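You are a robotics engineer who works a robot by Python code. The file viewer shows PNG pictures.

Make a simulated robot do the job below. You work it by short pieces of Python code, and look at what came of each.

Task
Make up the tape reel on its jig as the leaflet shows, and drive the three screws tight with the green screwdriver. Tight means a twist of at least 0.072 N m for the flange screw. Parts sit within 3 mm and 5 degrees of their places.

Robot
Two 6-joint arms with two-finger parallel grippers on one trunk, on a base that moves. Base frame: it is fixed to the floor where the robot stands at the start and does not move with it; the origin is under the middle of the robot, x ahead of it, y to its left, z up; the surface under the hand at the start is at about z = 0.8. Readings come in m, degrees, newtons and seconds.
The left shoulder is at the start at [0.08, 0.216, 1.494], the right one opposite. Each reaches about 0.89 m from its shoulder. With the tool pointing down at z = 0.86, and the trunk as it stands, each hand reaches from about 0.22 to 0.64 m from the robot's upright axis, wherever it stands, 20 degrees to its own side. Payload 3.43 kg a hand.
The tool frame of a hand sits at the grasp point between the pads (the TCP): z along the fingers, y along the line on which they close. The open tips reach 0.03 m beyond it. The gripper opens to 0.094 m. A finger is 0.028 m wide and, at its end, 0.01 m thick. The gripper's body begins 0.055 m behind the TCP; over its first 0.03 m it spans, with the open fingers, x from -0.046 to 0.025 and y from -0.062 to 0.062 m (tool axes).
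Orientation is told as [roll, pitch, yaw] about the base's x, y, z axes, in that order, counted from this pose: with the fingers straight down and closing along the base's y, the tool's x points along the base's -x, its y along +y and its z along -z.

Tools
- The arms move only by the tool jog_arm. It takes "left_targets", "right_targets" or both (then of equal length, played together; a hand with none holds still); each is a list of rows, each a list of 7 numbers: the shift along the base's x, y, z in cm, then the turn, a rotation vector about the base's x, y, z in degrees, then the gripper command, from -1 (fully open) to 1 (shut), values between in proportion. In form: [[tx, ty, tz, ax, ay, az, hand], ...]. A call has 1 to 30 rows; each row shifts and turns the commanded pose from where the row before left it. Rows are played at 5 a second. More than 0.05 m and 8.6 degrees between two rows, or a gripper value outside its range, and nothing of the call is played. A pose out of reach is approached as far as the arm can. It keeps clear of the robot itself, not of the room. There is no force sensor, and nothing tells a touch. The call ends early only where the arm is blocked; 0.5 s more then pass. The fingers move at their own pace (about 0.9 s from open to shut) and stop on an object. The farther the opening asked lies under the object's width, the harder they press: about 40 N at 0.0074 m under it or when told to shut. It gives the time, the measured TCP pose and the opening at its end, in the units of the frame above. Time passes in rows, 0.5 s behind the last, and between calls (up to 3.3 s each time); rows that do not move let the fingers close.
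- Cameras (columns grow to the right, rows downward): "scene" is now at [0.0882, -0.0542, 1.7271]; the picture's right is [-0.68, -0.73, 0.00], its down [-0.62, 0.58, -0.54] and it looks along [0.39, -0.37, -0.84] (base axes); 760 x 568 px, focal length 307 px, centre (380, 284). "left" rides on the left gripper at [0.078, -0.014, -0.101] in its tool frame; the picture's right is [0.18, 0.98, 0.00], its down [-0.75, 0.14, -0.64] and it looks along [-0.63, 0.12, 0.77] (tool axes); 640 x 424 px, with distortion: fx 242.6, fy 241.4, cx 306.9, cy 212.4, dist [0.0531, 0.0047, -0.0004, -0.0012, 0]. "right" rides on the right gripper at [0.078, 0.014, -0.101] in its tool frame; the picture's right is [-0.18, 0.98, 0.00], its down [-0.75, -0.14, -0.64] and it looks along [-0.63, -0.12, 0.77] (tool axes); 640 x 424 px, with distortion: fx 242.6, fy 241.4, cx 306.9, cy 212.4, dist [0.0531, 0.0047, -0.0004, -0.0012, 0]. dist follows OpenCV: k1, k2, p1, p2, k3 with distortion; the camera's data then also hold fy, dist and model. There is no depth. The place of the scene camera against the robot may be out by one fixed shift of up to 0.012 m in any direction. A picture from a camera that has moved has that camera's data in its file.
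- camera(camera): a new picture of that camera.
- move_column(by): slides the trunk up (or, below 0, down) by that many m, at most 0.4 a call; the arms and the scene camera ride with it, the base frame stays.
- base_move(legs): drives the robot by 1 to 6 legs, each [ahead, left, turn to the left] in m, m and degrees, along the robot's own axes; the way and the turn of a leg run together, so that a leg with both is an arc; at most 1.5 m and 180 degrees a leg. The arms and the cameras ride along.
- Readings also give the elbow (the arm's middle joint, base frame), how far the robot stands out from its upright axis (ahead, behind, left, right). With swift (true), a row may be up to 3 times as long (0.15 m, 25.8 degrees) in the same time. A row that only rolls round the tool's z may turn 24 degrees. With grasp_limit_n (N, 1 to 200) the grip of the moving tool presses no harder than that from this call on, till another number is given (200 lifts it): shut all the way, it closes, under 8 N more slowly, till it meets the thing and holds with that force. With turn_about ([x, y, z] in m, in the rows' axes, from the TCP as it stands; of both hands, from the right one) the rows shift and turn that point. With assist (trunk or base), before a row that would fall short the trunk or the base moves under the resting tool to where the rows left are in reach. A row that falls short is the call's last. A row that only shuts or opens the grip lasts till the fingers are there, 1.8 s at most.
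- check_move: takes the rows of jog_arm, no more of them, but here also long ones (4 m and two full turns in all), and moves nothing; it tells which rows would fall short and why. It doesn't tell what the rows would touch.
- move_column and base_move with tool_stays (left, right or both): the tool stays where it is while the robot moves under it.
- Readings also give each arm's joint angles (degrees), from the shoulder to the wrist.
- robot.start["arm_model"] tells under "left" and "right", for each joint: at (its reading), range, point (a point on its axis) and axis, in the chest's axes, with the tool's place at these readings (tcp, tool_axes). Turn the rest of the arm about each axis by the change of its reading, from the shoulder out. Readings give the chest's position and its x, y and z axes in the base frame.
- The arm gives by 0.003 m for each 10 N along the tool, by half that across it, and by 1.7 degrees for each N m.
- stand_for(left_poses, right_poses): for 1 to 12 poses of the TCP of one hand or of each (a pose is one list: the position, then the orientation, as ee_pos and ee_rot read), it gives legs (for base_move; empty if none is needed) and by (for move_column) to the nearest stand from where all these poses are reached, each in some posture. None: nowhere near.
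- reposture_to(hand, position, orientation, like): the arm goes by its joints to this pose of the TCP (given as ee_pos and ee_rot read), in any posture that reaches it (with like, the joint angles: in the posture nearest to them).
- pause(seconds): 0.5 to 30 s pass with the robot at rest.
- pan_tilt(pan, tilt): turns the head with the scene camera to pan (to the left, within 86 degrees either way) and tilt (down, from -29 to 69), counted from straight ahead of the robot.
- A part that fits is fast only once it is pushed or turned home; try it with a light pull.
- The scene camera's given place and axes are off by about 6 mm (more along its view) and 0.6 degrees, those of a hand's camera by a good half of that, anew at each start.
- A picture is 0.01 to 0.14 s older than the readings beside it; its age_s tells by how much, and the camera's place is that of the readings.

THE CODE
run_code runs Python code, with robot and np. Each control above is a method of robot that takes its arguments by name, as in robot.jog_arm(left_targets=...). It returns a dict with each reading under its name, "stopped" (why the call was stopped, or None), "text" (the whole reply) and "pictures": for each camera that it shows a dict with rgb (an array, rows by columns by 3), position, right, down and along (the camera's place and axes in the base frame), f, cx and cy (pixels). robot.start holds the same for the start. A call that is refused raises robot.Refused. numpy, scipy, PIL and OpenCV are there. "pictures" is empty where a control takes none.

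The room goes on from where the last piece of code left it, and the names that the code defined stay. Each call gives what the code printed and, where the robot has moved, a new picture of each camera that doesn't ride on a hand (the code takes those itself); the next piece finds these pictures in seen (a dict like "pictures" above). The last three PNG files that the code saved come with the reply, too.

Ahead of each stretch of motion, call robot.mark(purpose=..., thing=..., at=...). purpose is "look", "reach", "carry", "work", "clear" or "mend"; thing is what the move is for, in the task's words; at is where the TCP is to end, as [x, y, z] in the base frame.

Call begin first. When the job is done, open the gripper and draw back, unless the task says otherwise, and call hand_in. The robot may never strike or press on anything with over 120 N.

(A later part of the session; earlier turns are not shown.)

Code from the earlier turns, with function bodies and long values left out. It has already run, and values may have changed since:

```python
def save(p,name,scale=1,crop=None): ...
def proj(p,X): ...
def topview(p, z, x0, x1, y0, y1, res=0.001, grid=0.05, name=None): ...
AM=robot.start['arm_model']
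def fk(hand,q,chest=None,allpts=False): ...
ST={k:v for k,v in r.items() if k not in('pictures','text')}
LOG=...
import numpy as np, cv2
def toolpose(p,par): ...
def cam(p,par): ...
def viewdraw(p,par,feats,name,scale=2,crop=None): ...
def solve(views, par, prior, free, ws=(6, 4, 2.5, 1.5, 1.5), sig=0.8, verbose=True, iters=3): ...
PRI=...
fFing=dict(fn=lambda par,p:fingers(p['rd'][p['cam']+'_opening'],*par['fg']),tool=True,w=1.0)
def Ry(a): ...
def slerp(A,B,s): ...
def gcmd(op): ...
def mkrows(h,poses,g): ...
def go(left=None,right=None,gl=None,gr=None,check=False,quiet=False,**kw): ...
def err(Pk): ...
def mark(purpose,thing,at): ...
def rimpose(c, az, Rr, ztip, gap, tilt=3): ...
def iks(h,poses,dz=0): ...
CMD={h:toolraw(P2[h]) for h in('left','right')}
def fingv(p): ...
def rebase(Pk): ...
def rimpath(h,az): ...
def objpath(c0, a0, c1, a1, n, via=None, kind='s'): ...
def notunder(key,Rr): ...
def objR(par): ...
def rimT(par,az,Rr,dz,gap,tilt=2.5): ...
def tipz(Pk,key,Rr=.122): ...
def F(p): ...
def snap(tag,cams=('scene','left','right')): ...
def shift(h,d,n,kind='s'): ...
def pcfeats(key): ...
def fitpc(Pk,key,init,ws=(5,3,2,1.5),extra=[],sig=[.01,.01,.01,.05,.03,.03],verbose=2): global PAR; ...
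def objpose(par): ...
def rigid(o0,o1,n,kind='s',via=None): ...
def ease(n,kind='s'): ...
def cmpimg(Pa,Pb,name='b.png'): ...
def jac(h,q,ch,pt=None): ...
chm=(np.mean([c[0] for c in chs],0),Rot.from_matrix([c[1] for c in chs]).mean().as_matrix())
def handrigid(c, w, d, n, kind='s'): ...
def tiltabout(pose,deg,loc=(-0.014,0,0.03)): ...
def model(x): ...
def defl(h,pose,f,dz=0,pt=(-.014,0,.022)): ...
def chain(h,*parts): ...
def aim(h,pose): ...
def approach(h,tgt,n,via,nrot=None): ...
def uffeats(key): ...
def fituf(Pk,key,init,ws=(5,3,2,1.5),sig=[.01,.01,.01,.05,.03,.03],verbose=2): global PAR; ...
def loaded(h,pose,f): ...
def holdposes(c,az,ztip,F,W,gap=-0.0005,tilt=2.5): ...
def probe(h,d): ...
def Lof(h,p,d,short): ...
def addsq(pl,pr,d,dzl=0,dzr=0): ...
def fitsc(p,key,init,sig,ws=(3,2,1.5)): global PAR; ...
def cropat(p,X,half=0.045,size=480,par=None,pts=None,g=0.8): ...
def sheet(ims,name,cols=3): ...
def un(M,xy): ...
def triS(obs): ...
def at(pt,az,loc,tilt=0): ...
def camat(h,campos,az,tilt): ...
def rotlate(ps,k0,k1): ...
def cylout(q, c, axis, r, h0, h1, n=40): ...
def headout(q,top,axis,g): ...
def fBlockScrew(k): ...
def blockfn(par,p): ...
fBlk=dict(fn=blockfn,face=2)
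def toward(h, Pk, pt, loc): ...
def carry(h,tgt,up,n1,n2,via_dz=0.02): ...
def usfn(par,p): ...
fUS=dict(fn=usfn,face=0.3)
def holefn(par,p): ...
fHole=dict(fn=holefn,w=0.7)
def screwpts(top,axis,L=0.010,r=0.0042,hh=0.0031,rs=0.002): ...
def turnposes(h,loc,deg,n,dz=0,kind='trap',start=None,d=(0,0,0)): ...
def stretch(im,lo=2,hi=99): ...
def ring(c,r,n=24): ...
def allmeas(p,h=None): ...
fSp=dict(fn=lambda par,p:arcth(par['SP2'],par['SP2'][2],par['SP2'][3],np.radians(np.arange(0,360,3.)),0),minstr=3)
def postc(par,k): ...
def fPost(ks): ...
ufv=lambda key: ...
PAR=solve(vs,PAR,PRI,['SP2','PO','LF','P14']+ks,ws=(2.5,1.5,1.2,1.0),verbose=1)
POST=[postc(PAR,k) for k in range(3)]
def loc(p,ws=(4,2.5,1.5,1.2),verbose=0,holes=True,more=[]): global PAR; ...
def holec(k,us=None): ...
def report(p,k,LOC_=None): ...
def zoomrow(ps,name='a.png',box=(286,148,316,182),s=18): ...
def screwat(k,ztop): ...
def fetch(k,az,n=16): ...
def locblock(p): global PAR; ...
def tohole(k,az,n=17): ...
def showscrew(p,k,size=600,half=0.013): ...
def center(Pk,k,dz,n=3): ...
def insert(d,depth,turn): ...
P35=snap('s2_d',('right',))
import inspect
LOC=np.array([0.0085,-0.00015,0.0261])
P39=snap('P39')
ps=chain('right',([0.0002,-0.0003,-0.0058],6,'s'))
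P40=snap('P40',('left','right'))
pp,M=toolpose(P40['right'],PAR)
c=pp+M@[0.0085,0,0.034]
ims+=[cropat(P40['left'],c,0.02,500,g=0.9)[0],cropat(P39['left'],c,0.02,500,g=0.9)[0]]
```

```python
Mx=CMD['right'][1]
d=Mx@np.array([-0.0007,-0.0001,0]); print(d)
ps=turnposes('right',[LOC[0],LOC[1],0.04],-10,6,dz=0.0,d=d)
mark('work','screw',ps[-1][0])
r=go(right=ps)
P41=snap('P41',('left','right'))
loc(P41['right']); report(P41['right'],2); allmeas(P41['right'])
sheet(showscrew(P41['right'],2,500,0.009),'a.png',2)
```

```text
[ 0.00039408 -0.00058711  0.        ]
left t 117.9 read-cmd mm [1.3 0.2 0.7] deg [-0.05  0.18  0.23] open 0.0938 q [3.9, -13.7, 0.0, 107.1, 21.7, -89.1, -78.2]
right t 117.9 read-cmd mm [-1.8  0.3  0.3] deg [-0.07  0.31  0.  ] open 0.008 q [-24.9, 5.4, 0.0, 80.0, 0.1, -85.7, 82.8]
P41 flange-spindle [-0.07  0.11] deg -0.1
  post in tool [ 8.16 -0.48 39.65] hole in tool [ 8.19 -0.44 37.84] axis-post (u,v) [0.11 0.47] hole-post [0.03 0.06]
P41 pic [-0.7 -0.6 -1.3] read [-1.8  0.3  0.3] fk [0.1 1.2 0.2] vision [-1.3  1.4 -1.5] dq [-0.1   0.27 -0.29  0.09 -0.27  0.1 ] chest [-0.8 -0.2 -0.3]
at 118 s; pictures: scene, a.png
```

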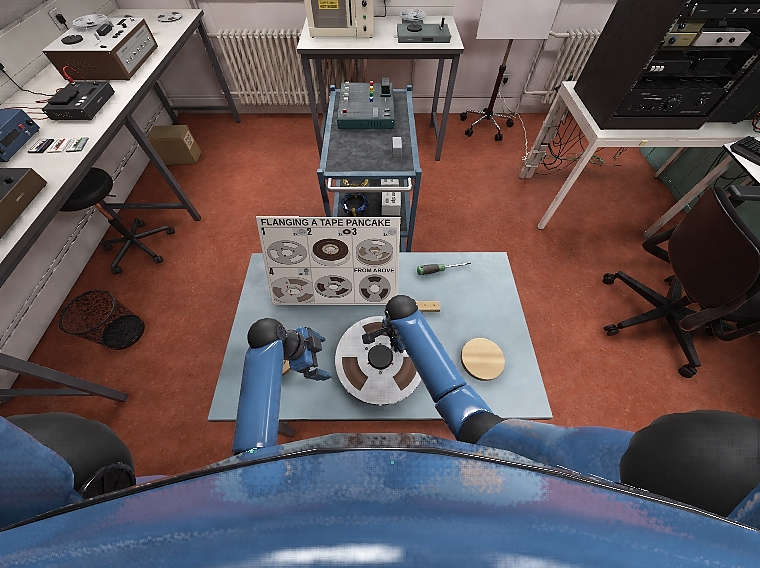

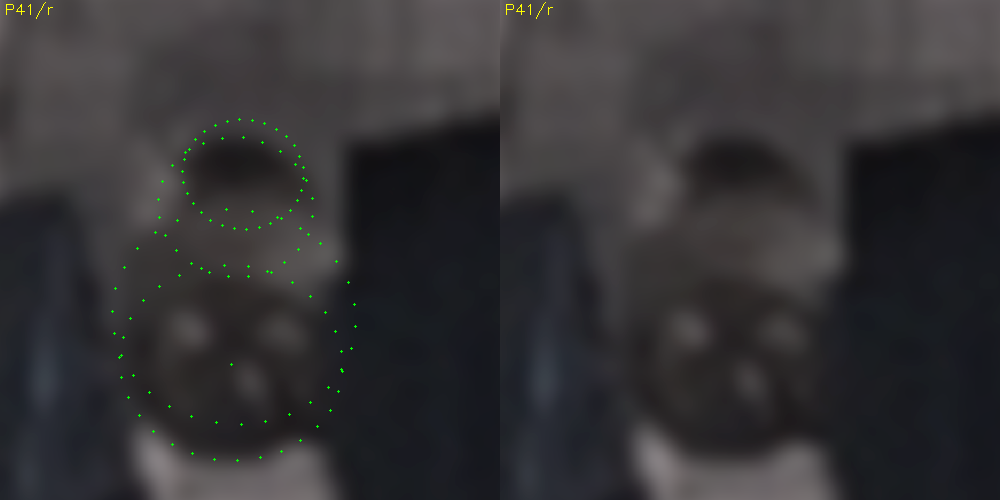

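```python
ps=insert([0.0,0.0],0.0039,-10)
mark('work','screw',ps[-1][0])
r=go(right=ps)
P42=snap('P42',('left','right'))
loc(P42['right']); report(P42['right'],2); allmeas(P42['right'])
sheet(showscrew(P42['right'],2,500,0.009),'a.png',2)
```

```text
left t 120.2 read-cmd mm [ 1.1 -0.   0.8] deg [-0.14  0.15  0.02] open 0.0938 q [3.9, -13.7, 0.0, 107.1, 21.7, -89.1, -78.2]
right t 120.2 read-cmd mm [-2.4 -0.2 -0.2] deg [-0.3  0.2  0.2] open 0.008 q [-25.2, 5.1, 0.0, 79.6, -0.2, -85.1, 92.8]
P42 flange-spindle [0.39 0.01] deg -0.12
  post in tool [ 8.49 -0.61 36.35] hole in tool [ 8.25 -0.21 34.54] axis-post (u,v) [0.41 0.18] hole-post [ 0.48 -0.06]
P42 pic [-2.3 -0.2 -0.2] read [-2.4 -0.2 -0.2] fk [-1.7  1.4  0.2] vision [-1.2  1.2 -0.6] dq [-0.41  0.06 -0.03 -0.21 -0.42  0.11] chest [-1.  -0.6 -0.3]
at 120 s; pictures: scene, a.png
```

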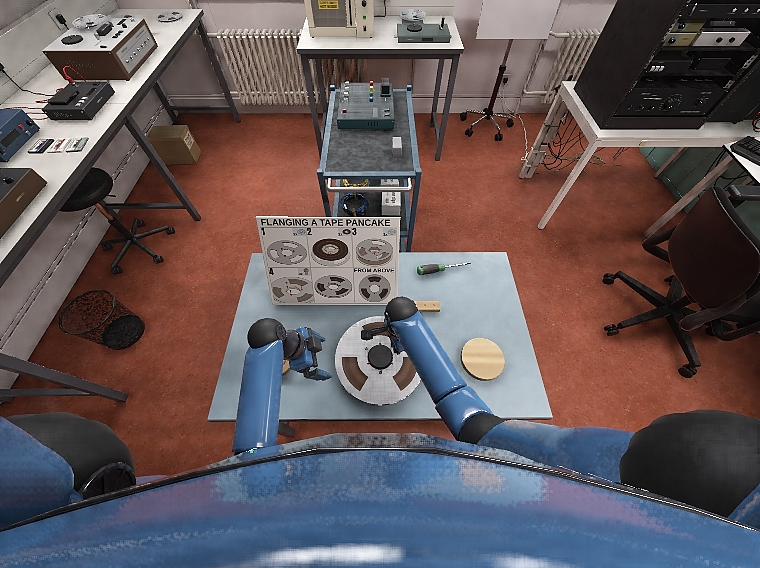

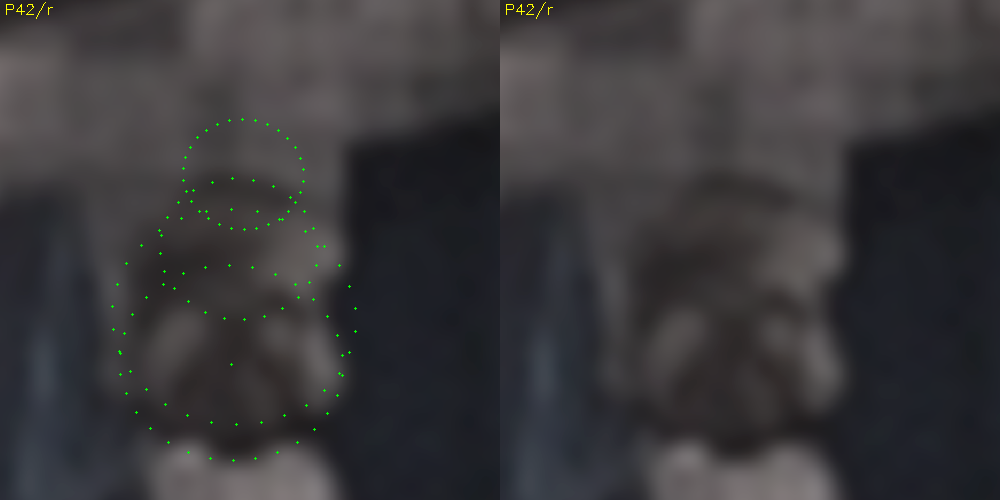

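```python
ps=chain('right',([0,0,0.0015],3,'lin'),([0,0,0.024],4,'s'))
mark('clear','screw',ps[-1][0])
r=go(right=ps,gr=[gcmd(0.016)]*4+[gcmd(0.024)]*3)
P43=snap('P43')
loc(P43['right']); allmeas(P43['right'])
ims=[]
for h in('right','left'):
    for k in (2,0,1):
        c=np.array([*POST[k][:2],0.834])
        ims.append(cropat(P43[h],c,0.011,400,pts=screwat(k,0.838),g=0.9)[0])
sheet(ims,'a.png',3)
save(P43['right'],'b.png',2); save(P43['left'],'c.png',2)
```

```text
left t 122.4 read-cmd mm [1.4 0.1 0.7] deg [-0.22  0.04  0.16] open 0.0938 q [3.9, -13.7, 0.0, 107.1, 21.7, -89.1, -78.2]
right t 122.4 read-cmd mm [-1.9  0.4  0.1] deg [-0.3  0.2  0.2] open 0.0239 q [-25.1, 4.4, 0.0, 85.0, -0.2, -89.7, 92.9]
P43 flange-spindle [0.51 0.49] deg 0.09
P43 pic [-0.3 -0.  -1.3] read [-1.9  0.4  0.1] fk [-1.1  0.9 -0.2] vision [-0.4  1.9 -1.5] dq [-0.31  0.07 -0.13 -0.2  -0.24  0.21] chest [-0.4 -0.5 -0.3]
at 122 s; pictures: scene, a.png, b.png, c.png
```

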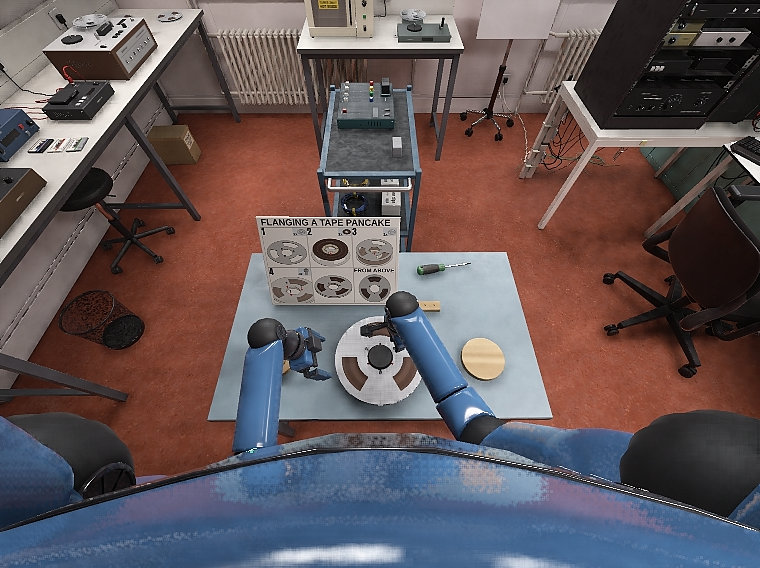

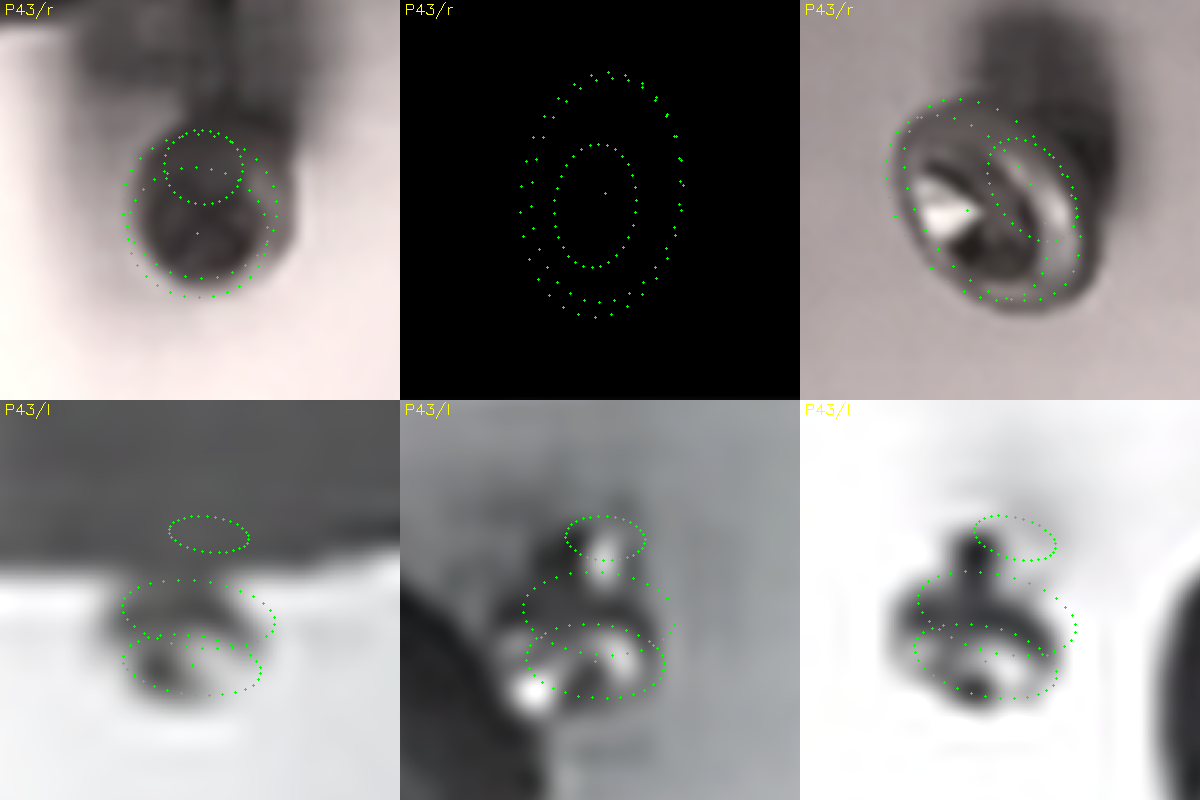

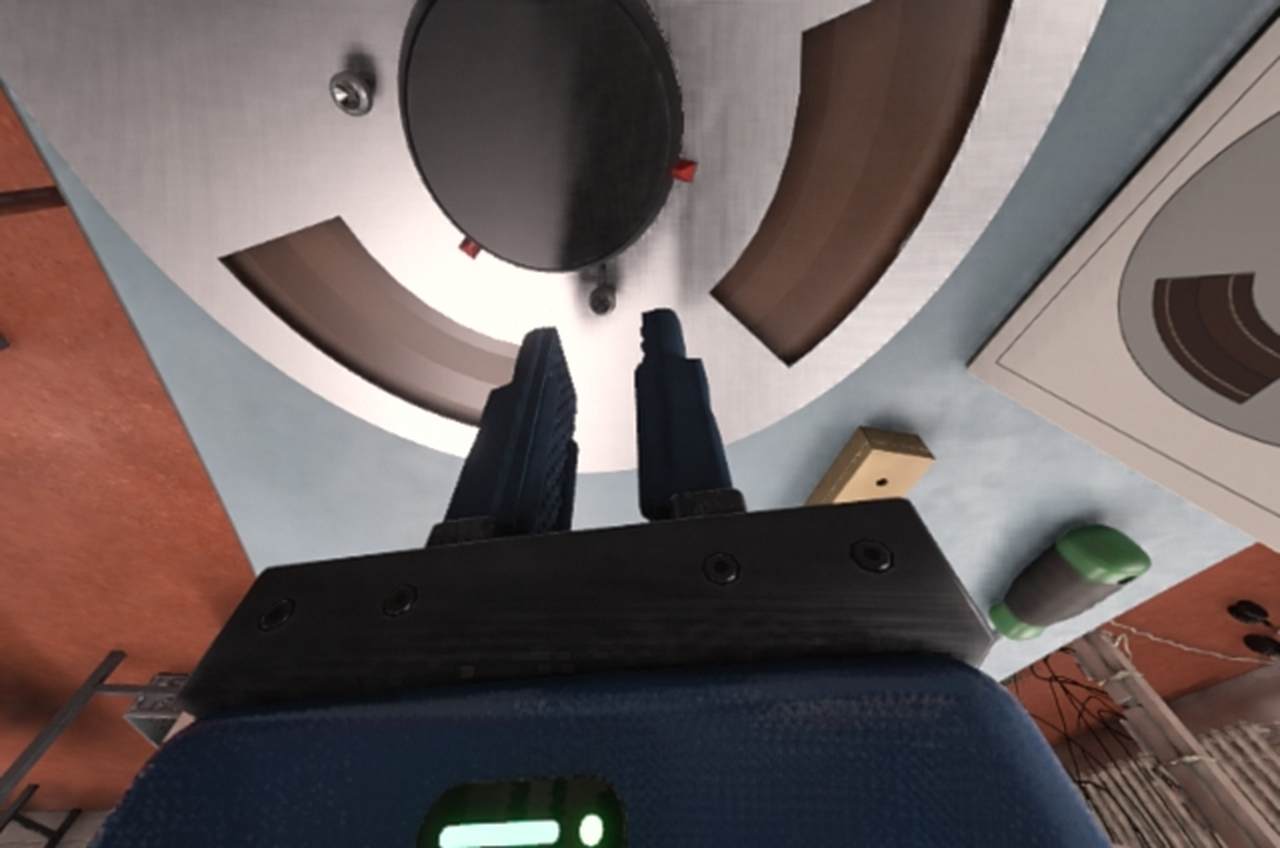

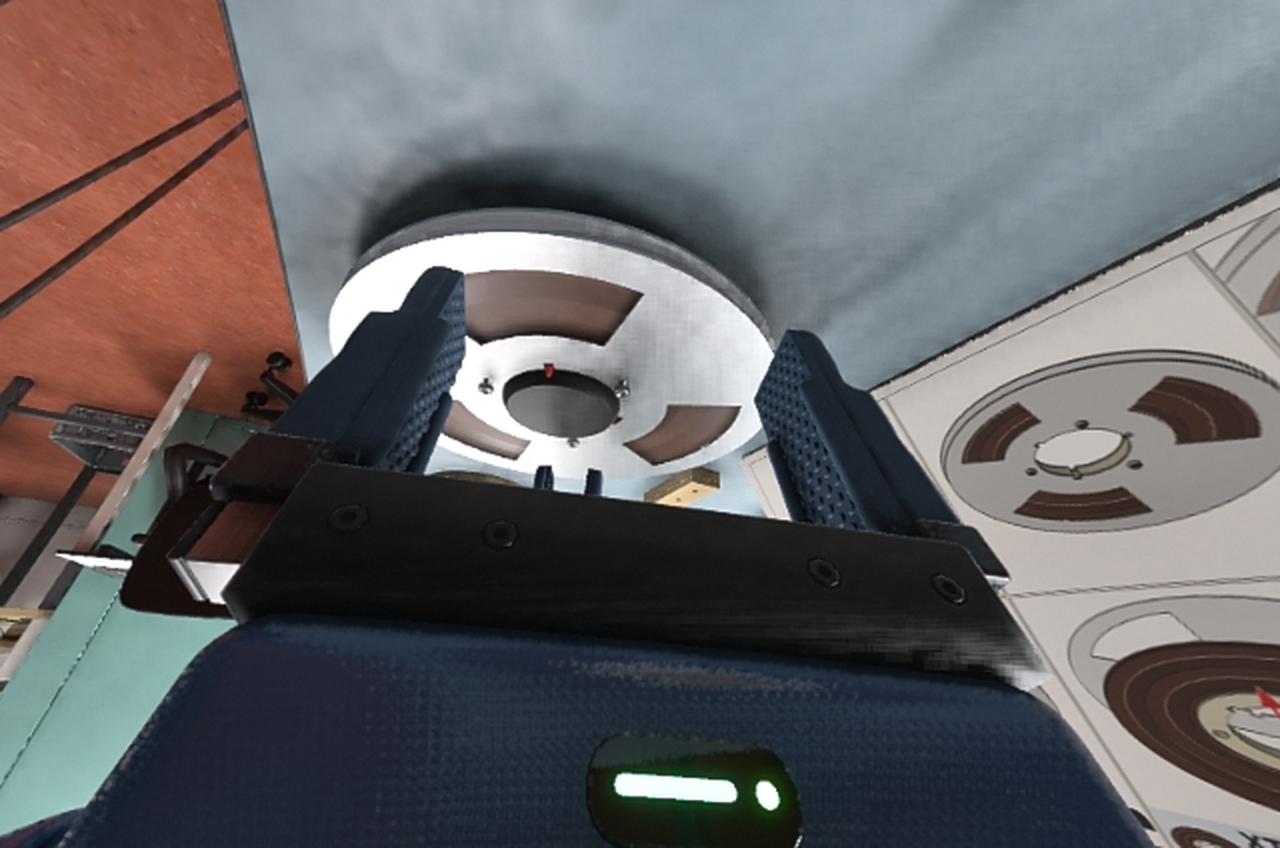

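```python
print(type(LOG), len(LOG))
it=LOG if isinstance(LOG,list) else list(LOG.values())
print(type(it[0]), list(it[0].keys()) if isinstance(it[0],dict) else None)
```

```text
<class 'list'> 106
<class 'dict'> ['position', 'right', 'down', 'along', 'f', 'cx', 'cy', 'age_s', 'rgb', 'tag', 'cam', 'rd', 'mask', 'sp']
at 122 s; pictures: none, as the robot has not moved
```

```python
SD0=np.array([0.965,-0.57,0.813])
cand=[]
for p in LOG:
    q=cam(p,PAR); uv=proj(q,SD0); H,W=p['rgb'].shape[:2]
    if 5<uv[0]<W-5 and 5<uv[1]<H-5:
        d=np.linalg.norm(SD0-q['position'])
        if p['cam']=='scene': continue
        m=p['mask'][int(uv[1]),int(uv[0])] if p.get('mask') is not None else None
        cand.append(p); print(p['tag'],p['cam'],np.round(uv),round(d,3),m,end=' | ')
ims=[cropat(p,SD0+[0.008,-0.045,0],0.15,320)[0] for p in cand]
sheet(ims[:30],'a.png',6)
if len(ims)>30: sheet(ims[30:],'b.png',6)
```

```text
mid left [200. 256.] 0.54 0 | start right [132. 277.] 0.658 0 | mid right [461. 294.] 0.677 0 | stand left [191. 192.] 0.428 0 | stand right [481. 246.] 0.554 0 | pc_hover left [408. 373.] 0.806 0 | pc_grip left [420. 402.] 0.779 0 | pc_lift left [416. 384.] 0.784 0 | pc_over left [624. 285.] 0.464 0 | pc_over right [ 18. 298.] 0.477 0 | pc_half right [ 75. 339.] 0.562 0 | pc_rest right [ 69. 353.] 0.556 0 | pc_on right [170. 366.] 0.556 0 | pc_down right [164. 380.] 0.551 0 | pc_free right [184. 337.] 0.581 0 | uf_pre left [587. 339.] 0.462 0 | uf_lift left [568. 310.] 0.469 0 | uf_lift right [  7. 294.] 0.449 0 | uf_1 left [446. 340.] 0.516 0 | uf_2 left [256. 367.] 0.61 0 | uf_down left [252. 377.] 0.608 0 | s1_hover left [388. 265.] 0.621 0 | s1_hover right [20. 96.] 0.23 0 | s1_over left [388. 265.] 0.621 0 | s1_in left [389. 265.] 0.62 0 | s1_turn right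 [ 88. 329.] 0.459 0 | s1_turn left [389. 265.] 0.62 0 | s1_free left [389. 265.] 0.62 0 | s2_grip left [388. 265.] 0.62 0 | s2_over left [388. 265.] 0.621 0 | P36 left [389. 265.] 0.621 0 | P37 left [389. 265.] 0.62 0 | P38 left [389. 265.] 0.62 0 | P38 right [174. 263.] 0.249 0 | P39 left [389. 265.] 0.62 0 | P39 right [444. 333.] 0.423 0 | P40 left [389. 265.] 0.621 0 | P40 right [446. 336.] 0.422 0 | P41 left [389. 265.] 0.621 0 | P41 right [495. 327.] 0.413 0 | P42 left [389. 265.] 0.62 0 | P42 right [552. 313.] 0.404 0 | P43 left [389. 265.] 0.62 0 | P43 right [533. 292.] 0.414 0 |
at 122 s; pictures: a.png, b.png
```

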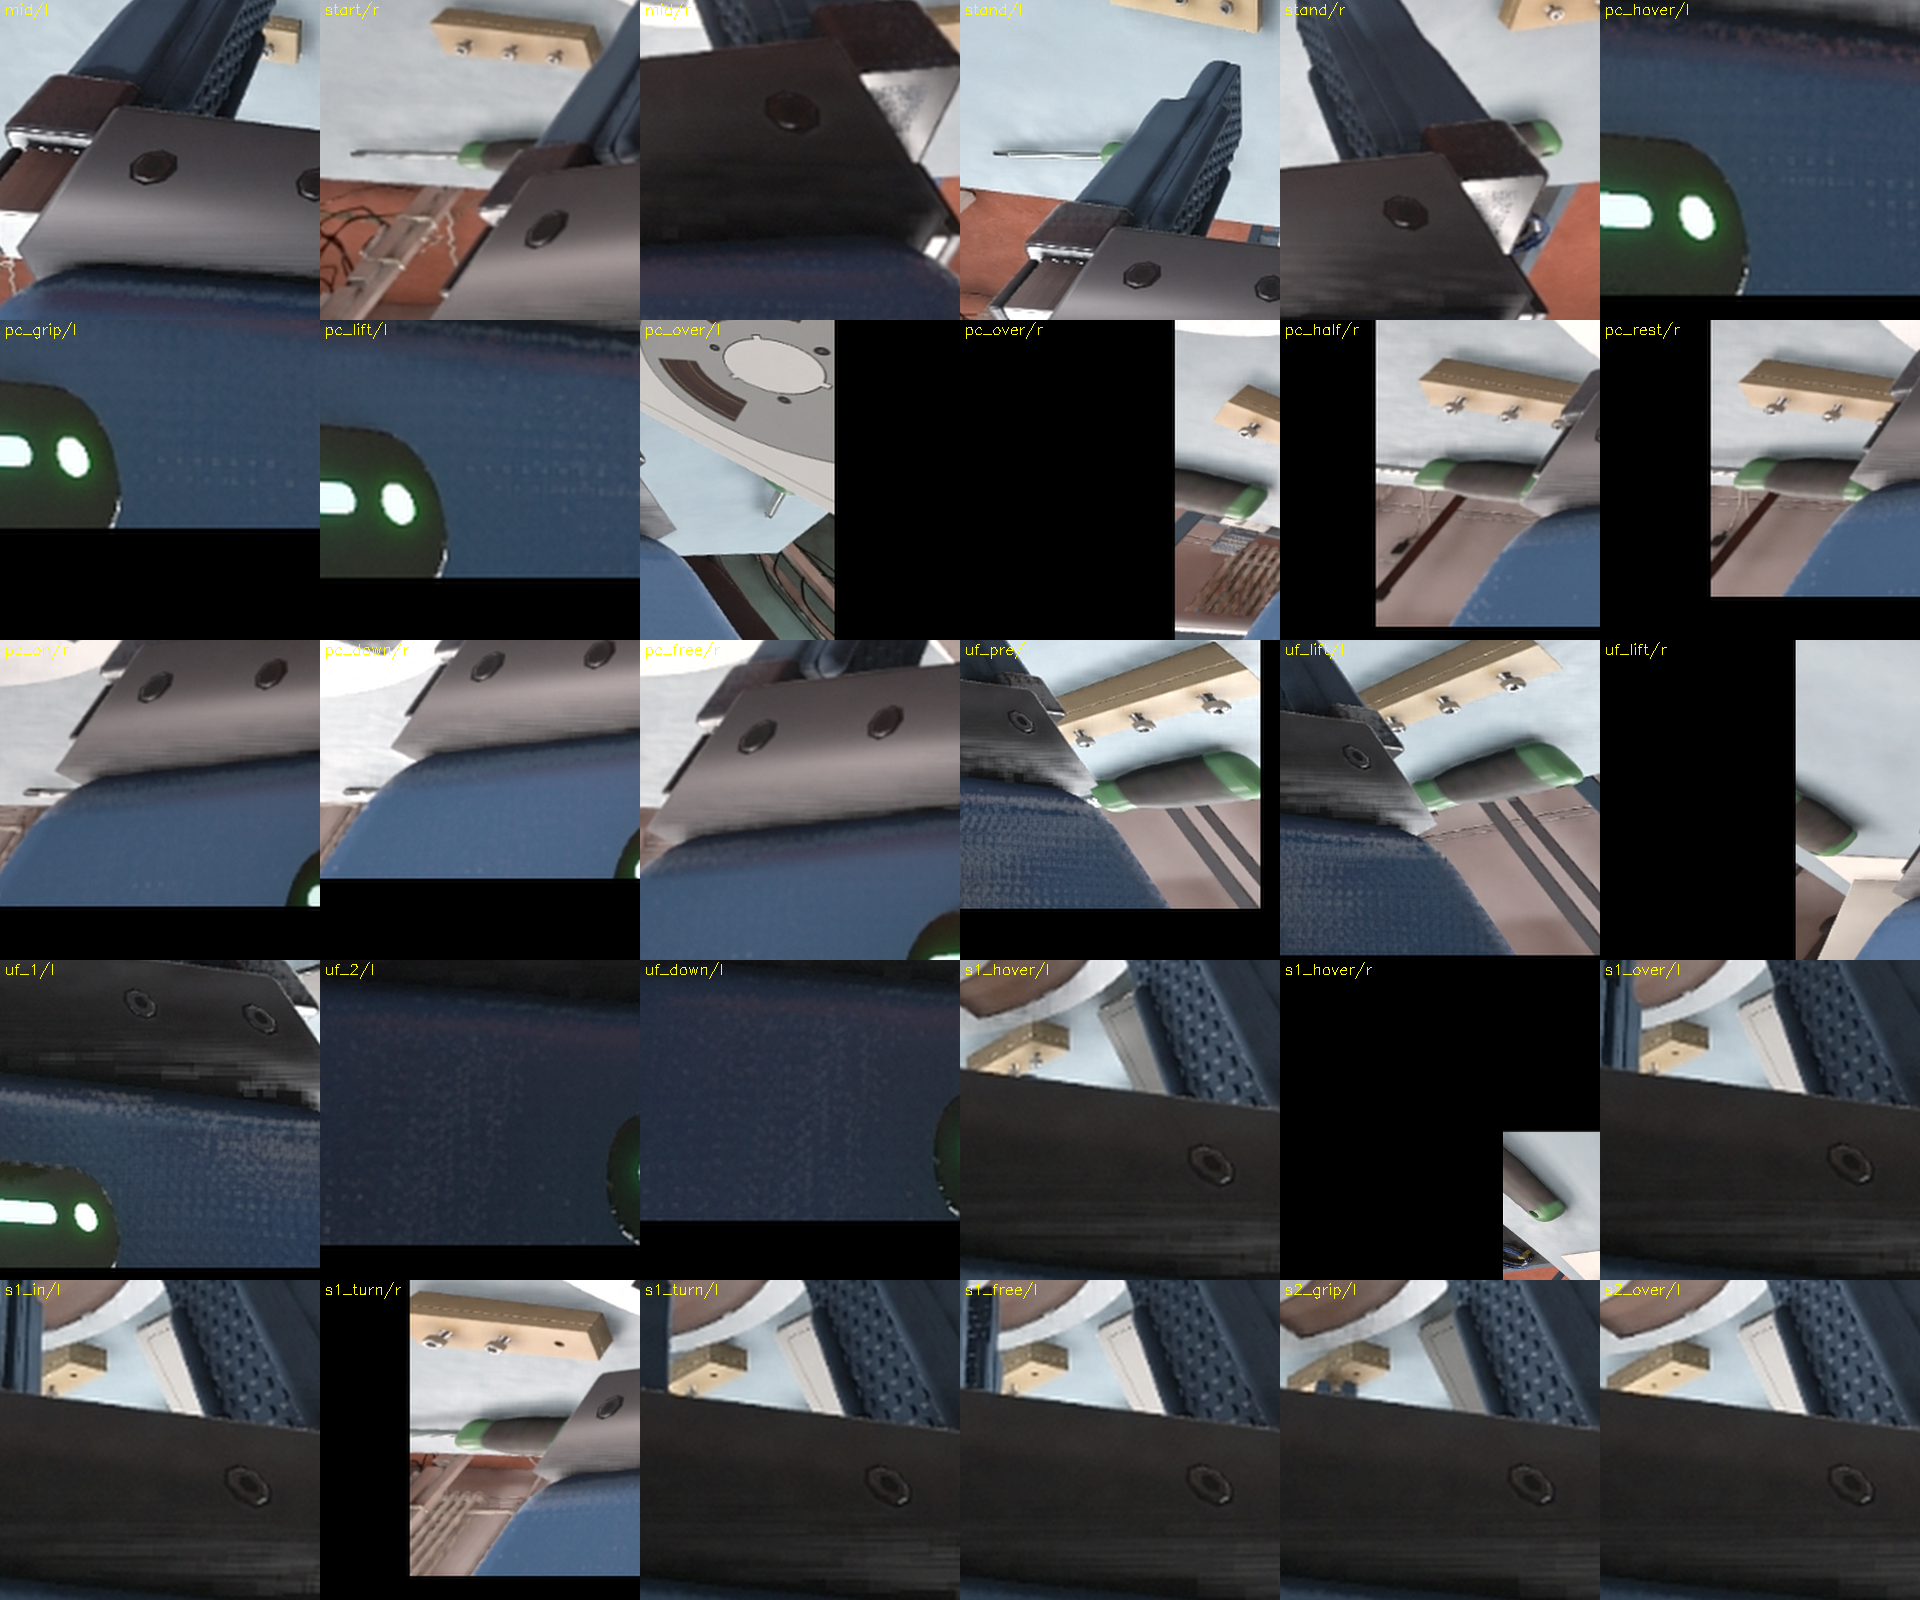

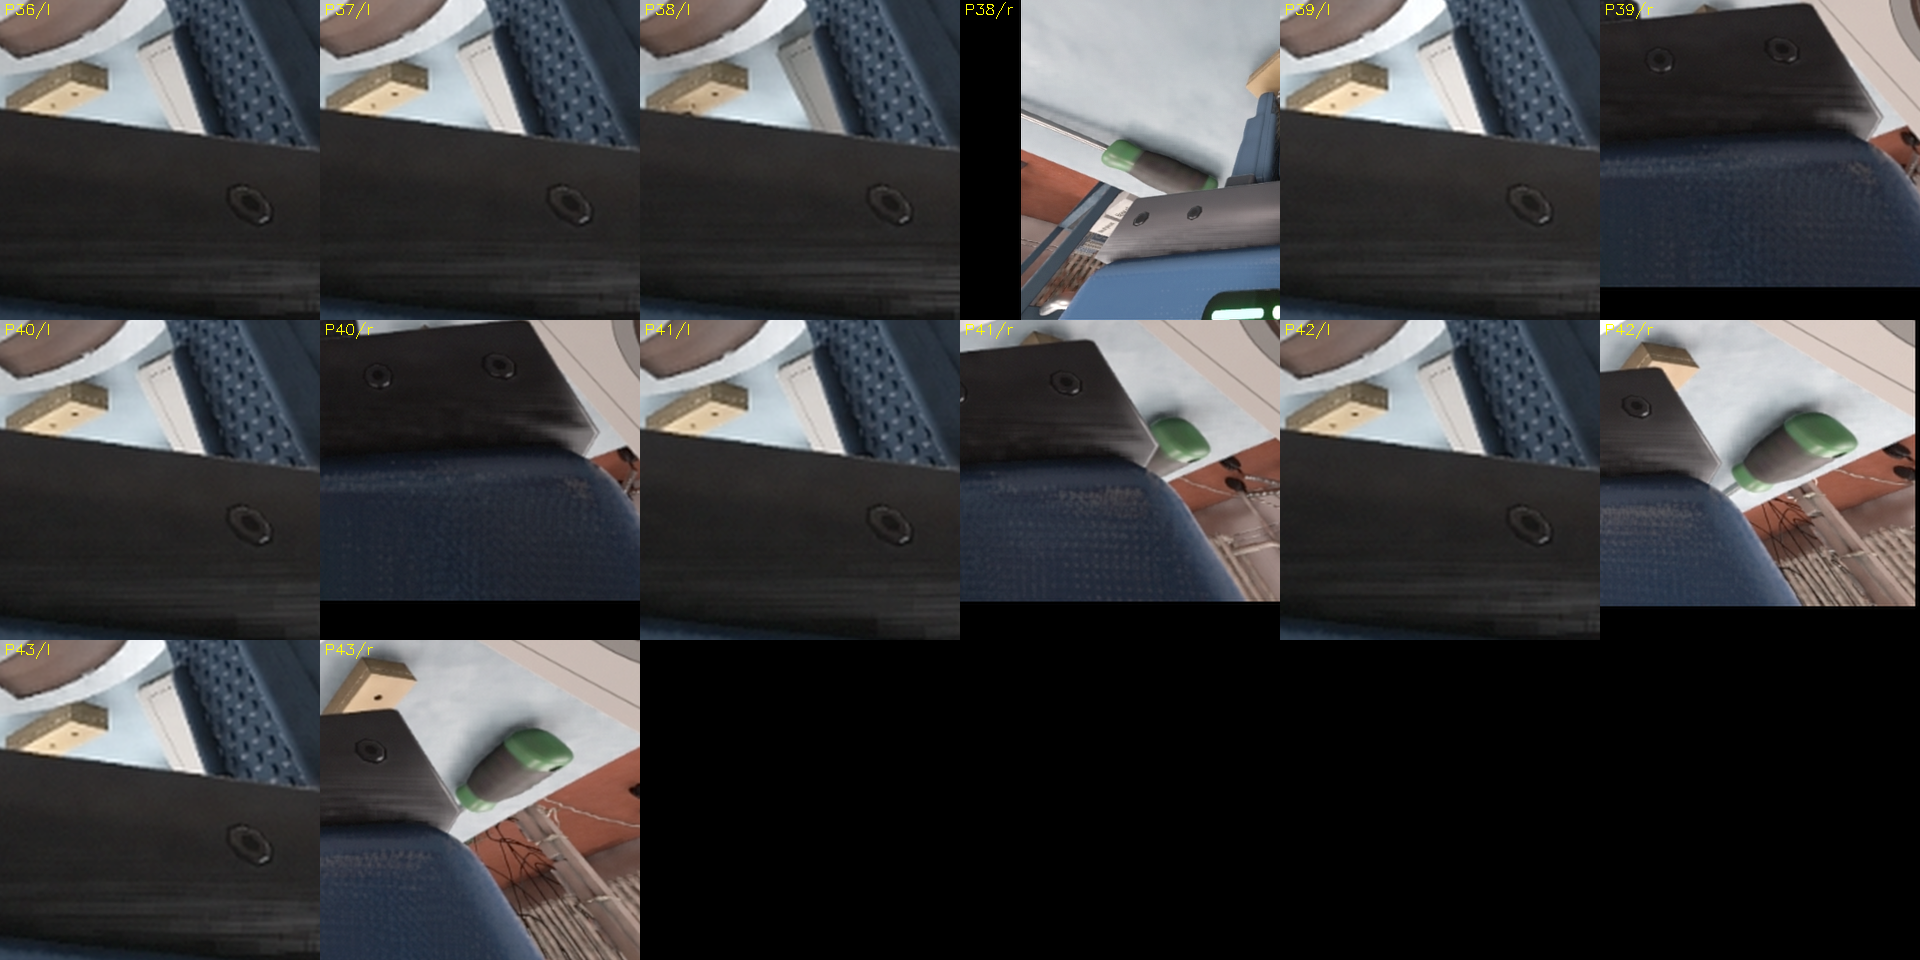

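```python
def L(tag,c): return [p for p in LOG if p['tag']==tag and p['cam']==c][-1]
views=[P43['scene'],L('P38','right'),L('stand','left'),L('P43','right'),L('uf_lift','left'),L('s1_hover','right')]
ims=[topview(cam(p,PAR),0.812,0.92,1.02,-0.75,-0.49,0.0003,0.02) for p in views]
sheet(ims,'a.png',2)
ims=[cropat(L('P38','right'),[0.968,-0.585,0.812],0.085,800)[0],cropat(L('P43','right'),[0.965,-0.565,0.812],0.085,800)[0],cropat(L('uf_lift','left'),[0.965,-0.565,0.812],0.13,800)[0],cropat(P43['scene'],[0.975,-0.615,0.812],0.13,800)[0]]
sheet(ims,'b.png',2)
```

```text
at 122 s; pictures: a.png, b.png
```

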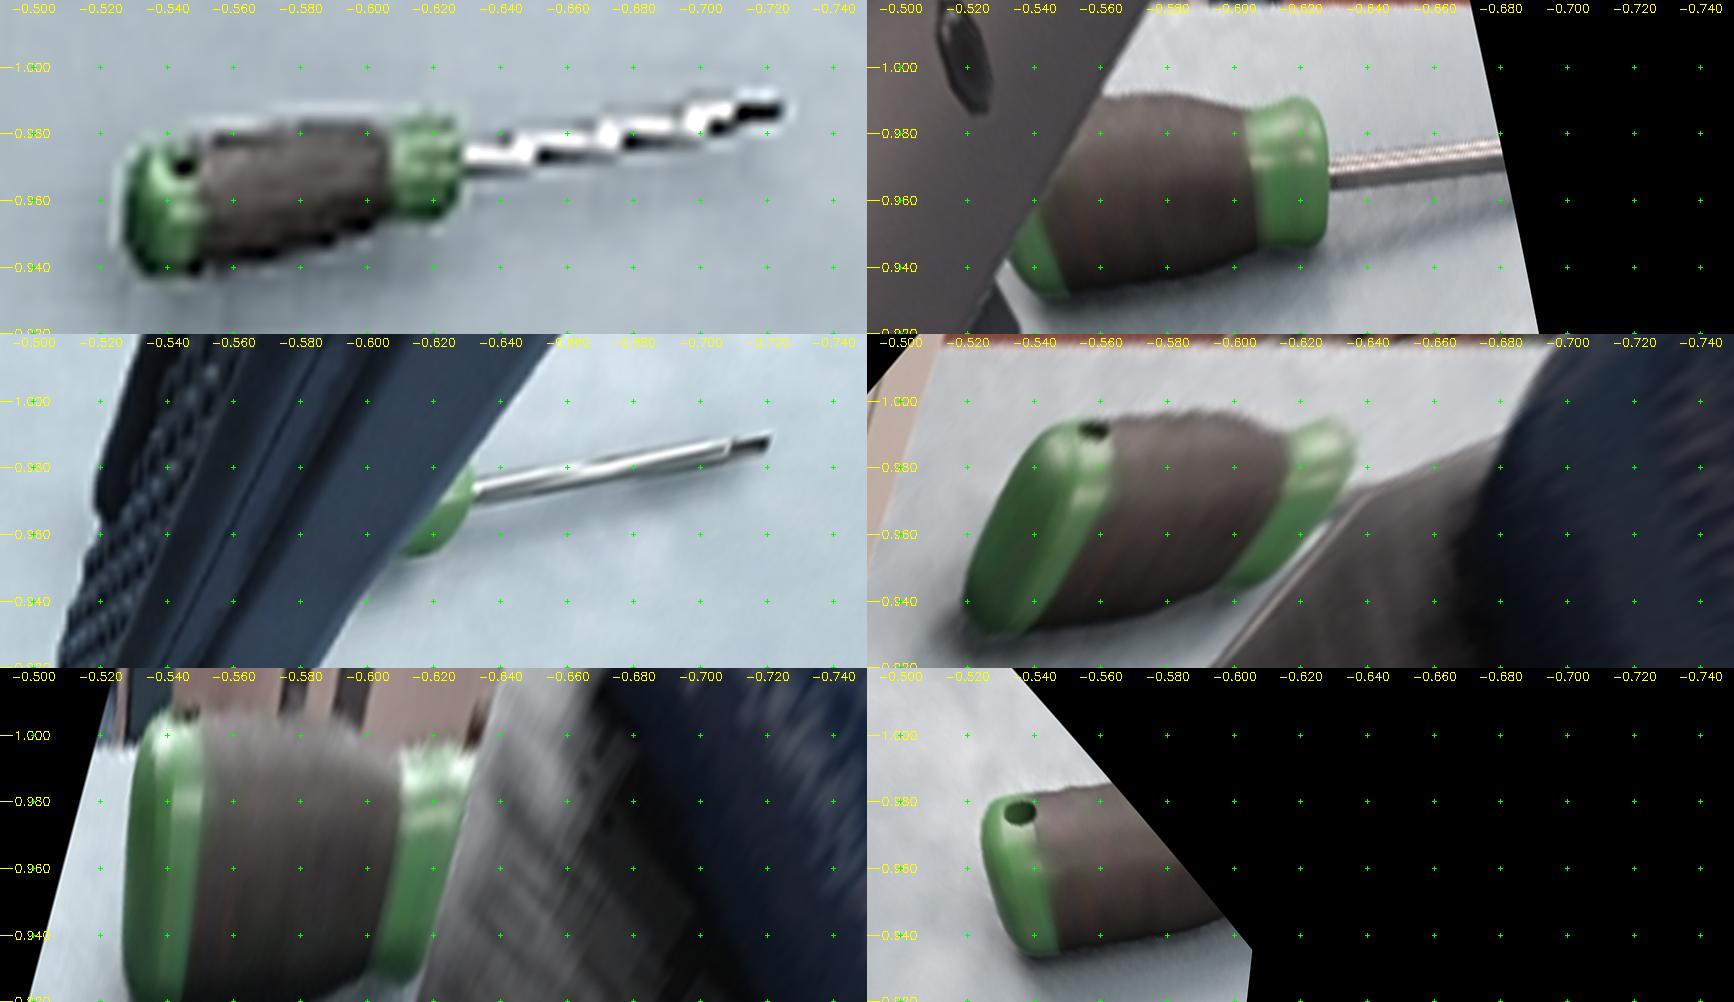

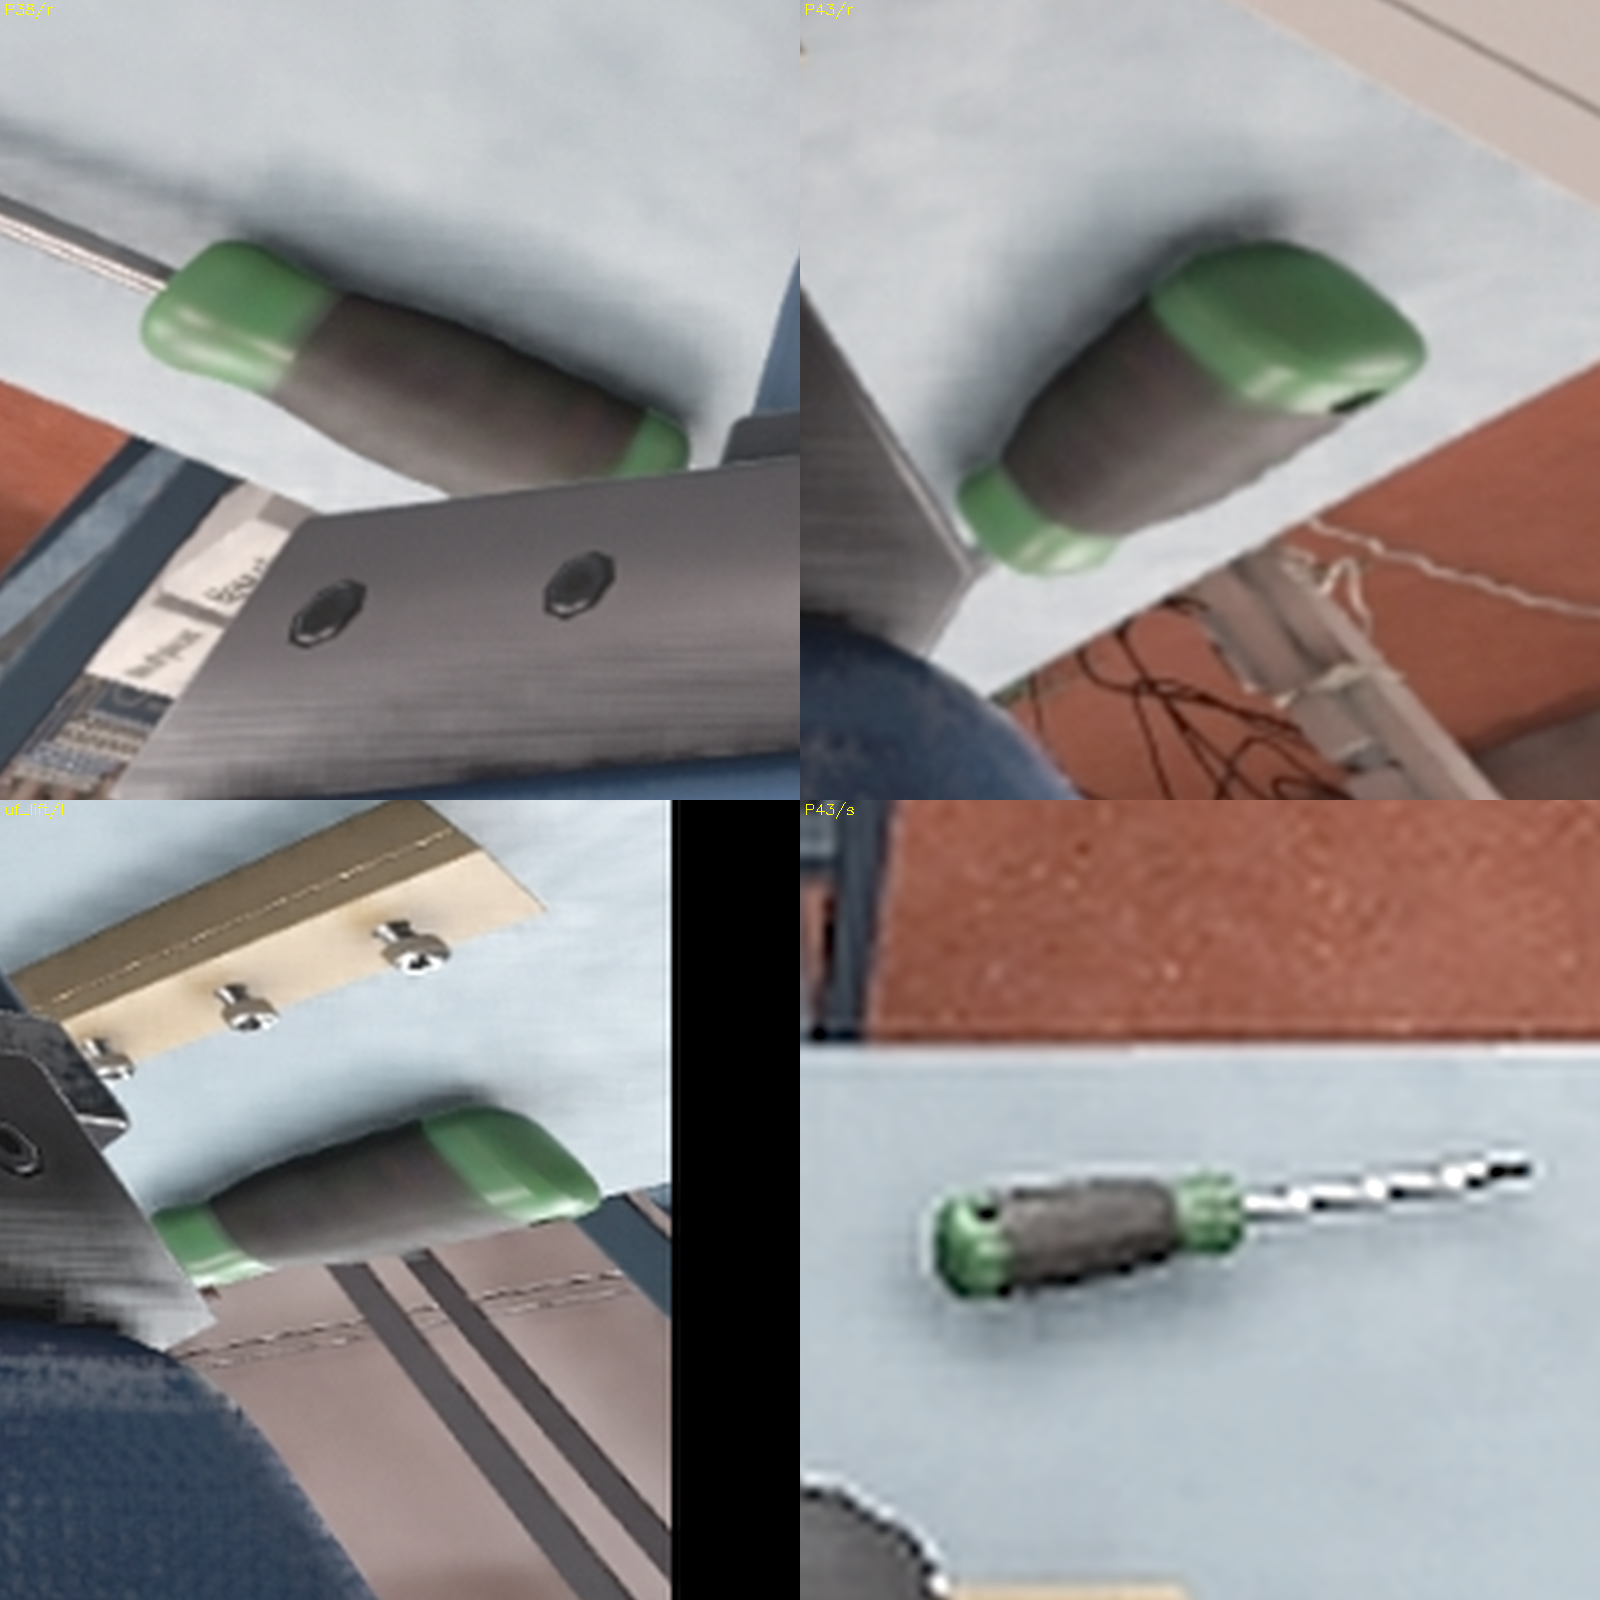

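```python
print({k:v for k,v in ST.items() if 'joint' not in k})
print([ (j,AM['left']['range'][j]) for j in range(7)],[ (j,AM['right']['range'][j]) for j in range(7)])
print(chm)
print(np.round(fk('right',ST['right_joint angles'],chm,True)[2],3))
print(np.round(fk('left',ST['left_joint angles'],chm,True)[2],3))
print(fSp,fHole,fFing,fBlk)
```

```text
{'stopped': None, 'time': 122.4, 'left_ee_pos': [0.4891, -0.4275, 0.9243], 'left_ee_rot': [-0.1, -22.2, -95.3], 'left_opening': 0.0938, 'left_elbow': [0.1907, -0.2582, 1.1323], 'right_ee_pos': [0.4651, -0.6477, 0.8904], 'right_ee_rot': [-0.3, -0.2, -88.3], 'right_opening': 0.0239, 'right_elbow': [0.1503, -0.6732, 1.1318], 'trunk travel left (down, up)': [-0.825, 0.015], 'robot x, y, heading': [0.0878, -0.4482, -20.6], 'stands out': [0.48, 0.387, 0.367, 0.374], 'chest position': [0.0869, -0.4472, 1.4933], 'chest axes': [[0.9361, -0.3517, -0.0002], [0.3517, 0.9361, 0.0], [0.0002, 0.0, 1.0]], 'head pan, tilt': [0.0, 58.0]}
[(0, [-107.0, 107.0]), (1, [-66.0, 124.0]), (2, [0.0, 0.0]), (3, [2.0, 147.0]), (4, [-164.0, 164.0]), (5, [-115.0, 115.0]), (6, [-172.0, 172.0])] [(0, [-107.0, 107.0]), (1, [-66.0, 124.0]), (2, [0.0, 0.0]), (3, [2.0, 147.0]), (4, [-164.0, 164.0]), (5, [-115.0, 115.0]), (6, [-172.0, 172.0])]
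(array([ 0.23840358, -0.38796584,  1.4936125 ]), array([[ 9.99998701e-01,  1.61019627e-03,  7.63217352e-05],
       [-1.61019931e-03,  9.99998703e-01,  3.98662529e-05],
       [-7.62574437e-05, -3.99890943e-05,  9.99999996e-01]]))
[[ 0.318 -0.604  1.596]
 [ 0.318 -0.604  1.494]
 [ 0.325 -0.6    1.385]
 [ 0.376 -0.576  1.135]
 [ 0.468 -0.533  1.097]
 [ 0.664 -0.442  1.095]
 [ 0.664 -0.443  1.025]]
[[ 0.318 -0.172  1.596]
 [ 0.318 -0.172  1.494]
 [ 0.293 -0.174  1.388]
 [ 0.269 -0.176  1.133]
 [ 0.372 -0.169  1.102]
 [ 0.587 -0.154  1.115]
 [ 0.594 -0.18   1.05 ]]
{'fn': <function <lambda> at 0x7f0e95ebe480>, 'minstr': 3} {'fn': <function holefn at 0x7f0e95f054e0>, 'w': 0.7} {'fn': <function <lambda> at 0x7f0e973fe8e0>, 'tool': True, 'w': 1.0} {'fn': <function blockfn at 0x7f0e95f2d800>, 'face': 2}
at 122 s; pictures: none, as the robot has not moved
```

```python
from scipy.interpolate import PchipInterpolator
SK=np.array([0.004,0.012,0.025,0.04,0.055,0.068,0.08,0.092,0.098])
def sdframe(v):
    # v: butt xyz, heading, pitch, roll -> origin, matrix with columns (side, up, axis)
    a=np.array([np.cos(v[3])*np.cos(v[4]),np.sin(v[3])*np.cos(v[4]),np.sin(v[4])]); s=np.cross([0,0,1.],a); s/=np.linalg.norm(s); u=np.cross(a,s)
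    c,n=np.cos(v[5]),np.sin(v[5])
    return np.array(v[:3]),np.stack([c*s+n*u,-n*s+c*u,a],1)
PH=np.linspace(0,2*np.pi,720,endpoint=False)
def sect(r,n): 
    c,s=np.cos(PH),np.sin(PH); k=r/(abs(c)**n+abs(s)**n)**(1/n); return np.stack([k*c,k*s],1)
def silh(o,M,campos,ss,rs,n,drs=None):
    cl=(campos-o)@M; P=[];Tn=[]
    for sg in(-1,1):
        pts=[]
        for s,r in zip(ss,rs):
            xy=sect(r,n); d=xy-cl[:2]; ang=np.arctan2(d[:,0]*-cl[1]*-1-d[:,1]*cl[0],-(d@cl[:2]))
            i=np.argmax(sg*ang); pts.append([*xy[i],s])
        pts=np.array(pts); t=np.gradient(pts,axis=0); t/=np.linalg.norm(t,axis=1,keepdims=True)
        P.append(o+pts@M.T); Tn.append(t@M.T)
    P=np.vstack(P); return P,np.vstack(Tn),0*P
def sdpose(par,p): return sdframe(par['SD'])
def handlefn(par,p):
    o,M=sdpose(par,p); ss=np.linspace(0.008,0.094,30); return silh(o,M,cam(p,par)['position'],ss,PchipInterpolator(SK,par['gH'])(ss),par['gN'][0])
def shaftfn(par,p):
    o,M=sdpose(par,p); ss=np.linspace(0.108,0.18,25); return silh(o,M,cam(p,par)['position'],ss,np.full(25,par['gN'][1]),2)
def sdwire(par,o,M):
    out=[]
    for s in (0.004,0.016,0.078,0.098):
        xy=sect(float(PchipInterpolator(SK,par['gH'])(s)),par['gN'][0])[::18]; out.append(o+np.c_[xy,np.full(len(xy),s)]@M.T)
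    out.append(o+np.array([[0,0,0],[0,0,0.1],[0,0,par['gN'][2]]])@M.T)
    return np.vstack(out)
PAR['SD']=np.array([0.956,-0.528,0.8135,np.radians(-80.5),0,0]); PAR['gH']=np.array([12.5,13.3,14,14.5,14.3,13,11.5,12,10.5])*1e-3; PAR['gN']=np.array([3.0,0.0025,0.195])
def sdshow(vs,name,half=0.11,size=640,cols=3,sc=0.085):
    ims=[]
    for p in vs:
        o,M=sdpose(PAR,p)
        ims.append(cropat(p,o+M[:,2]*sc,half,size,pts=np.vstack([handlefn(PAR,p)[0],shaftfn(PAR,p)[0],sdwire(PAR,o,M)]))[0])
    sheet(ims,name,cols)
SV=[P43['scene'],L('P38','right'),L('stand','left'),L('P43','right'),L('uf_lift','left'),L('s1_hover','right'),L('s1_turn','right'),L('pc_half','right'),L('start','right')]
sdshow(SV,'a.png')
```

```text
at 122 s; pictures: a.png
```

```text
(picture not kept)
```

```python
fH={'fn':handlefn}; fS={'fn':shaftfn,'w':0.7}
PAR['SD']=np.array([0.9555,-0.527,0.8125,np.radians(-80.8),np.radians(-1.5),0])
PRI['SD']=(PAR['SD'].copy(),[.004,.0015,.003,.03,.03,.02]); PRI['gH']=(PAR['gH'].copy(),[.002]*9); PRI['gN']=(PAR['gN'].copy(),[1.0,.0005,.001])
vs=[P43['scene'],L('P38','right'),L('stand','left'),L('P43','right'),L('uf_lift','left'),L('s1_hover','right'),L('s1_turn','right'),L('pc_half','right'),L('P42','right'),L('uf_pre','left'),L('pc_over','right')]
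PAR=solve([(p,[fH]+([fS] if p['tag'] in('P38','stand') else [])) for p in vs],PAR,PRI,['SD','gH','gN'],ws=(4,3,2,1.5,1.5))
print(np.degrees(PAR['SD'][3:]))
sdshow(SV,'a.png')
```

```text
P43/s:60,0.20 P38/r:72,0.20 stand/l:2,0.98 P43/r:35,0.81 uf_lift/l:39,0.91 s1_hover/r:30,0.29 s1_turn/r:29,0.30 pc_half/r:37,0.11 P42/r:56,0.23 uf_pre/l:47,0.22 pc_over/r:31,0.10
SD [952.42, -527.87, 814.2, -1370.23, -55.59, -15.87] +- [0.51, 1.14, 0.3, 8.58, 5.37, 17.76]
gH [13.22, 13.98, 13.89, 13.83, 13.63, 12.3, 10.31, 10.96, 11.59] +- [0.84, 0.31, 0.28, 0.27, 0.27, 0.34, 0.25, 0.29, 1.05]
gN [3764.19, 0.24, 195.0] +- [418.67, 0.15, 1.0]
[-78.50813983  -3.18484046  -0.90920847]
at 122 s; pictures: a.png
```

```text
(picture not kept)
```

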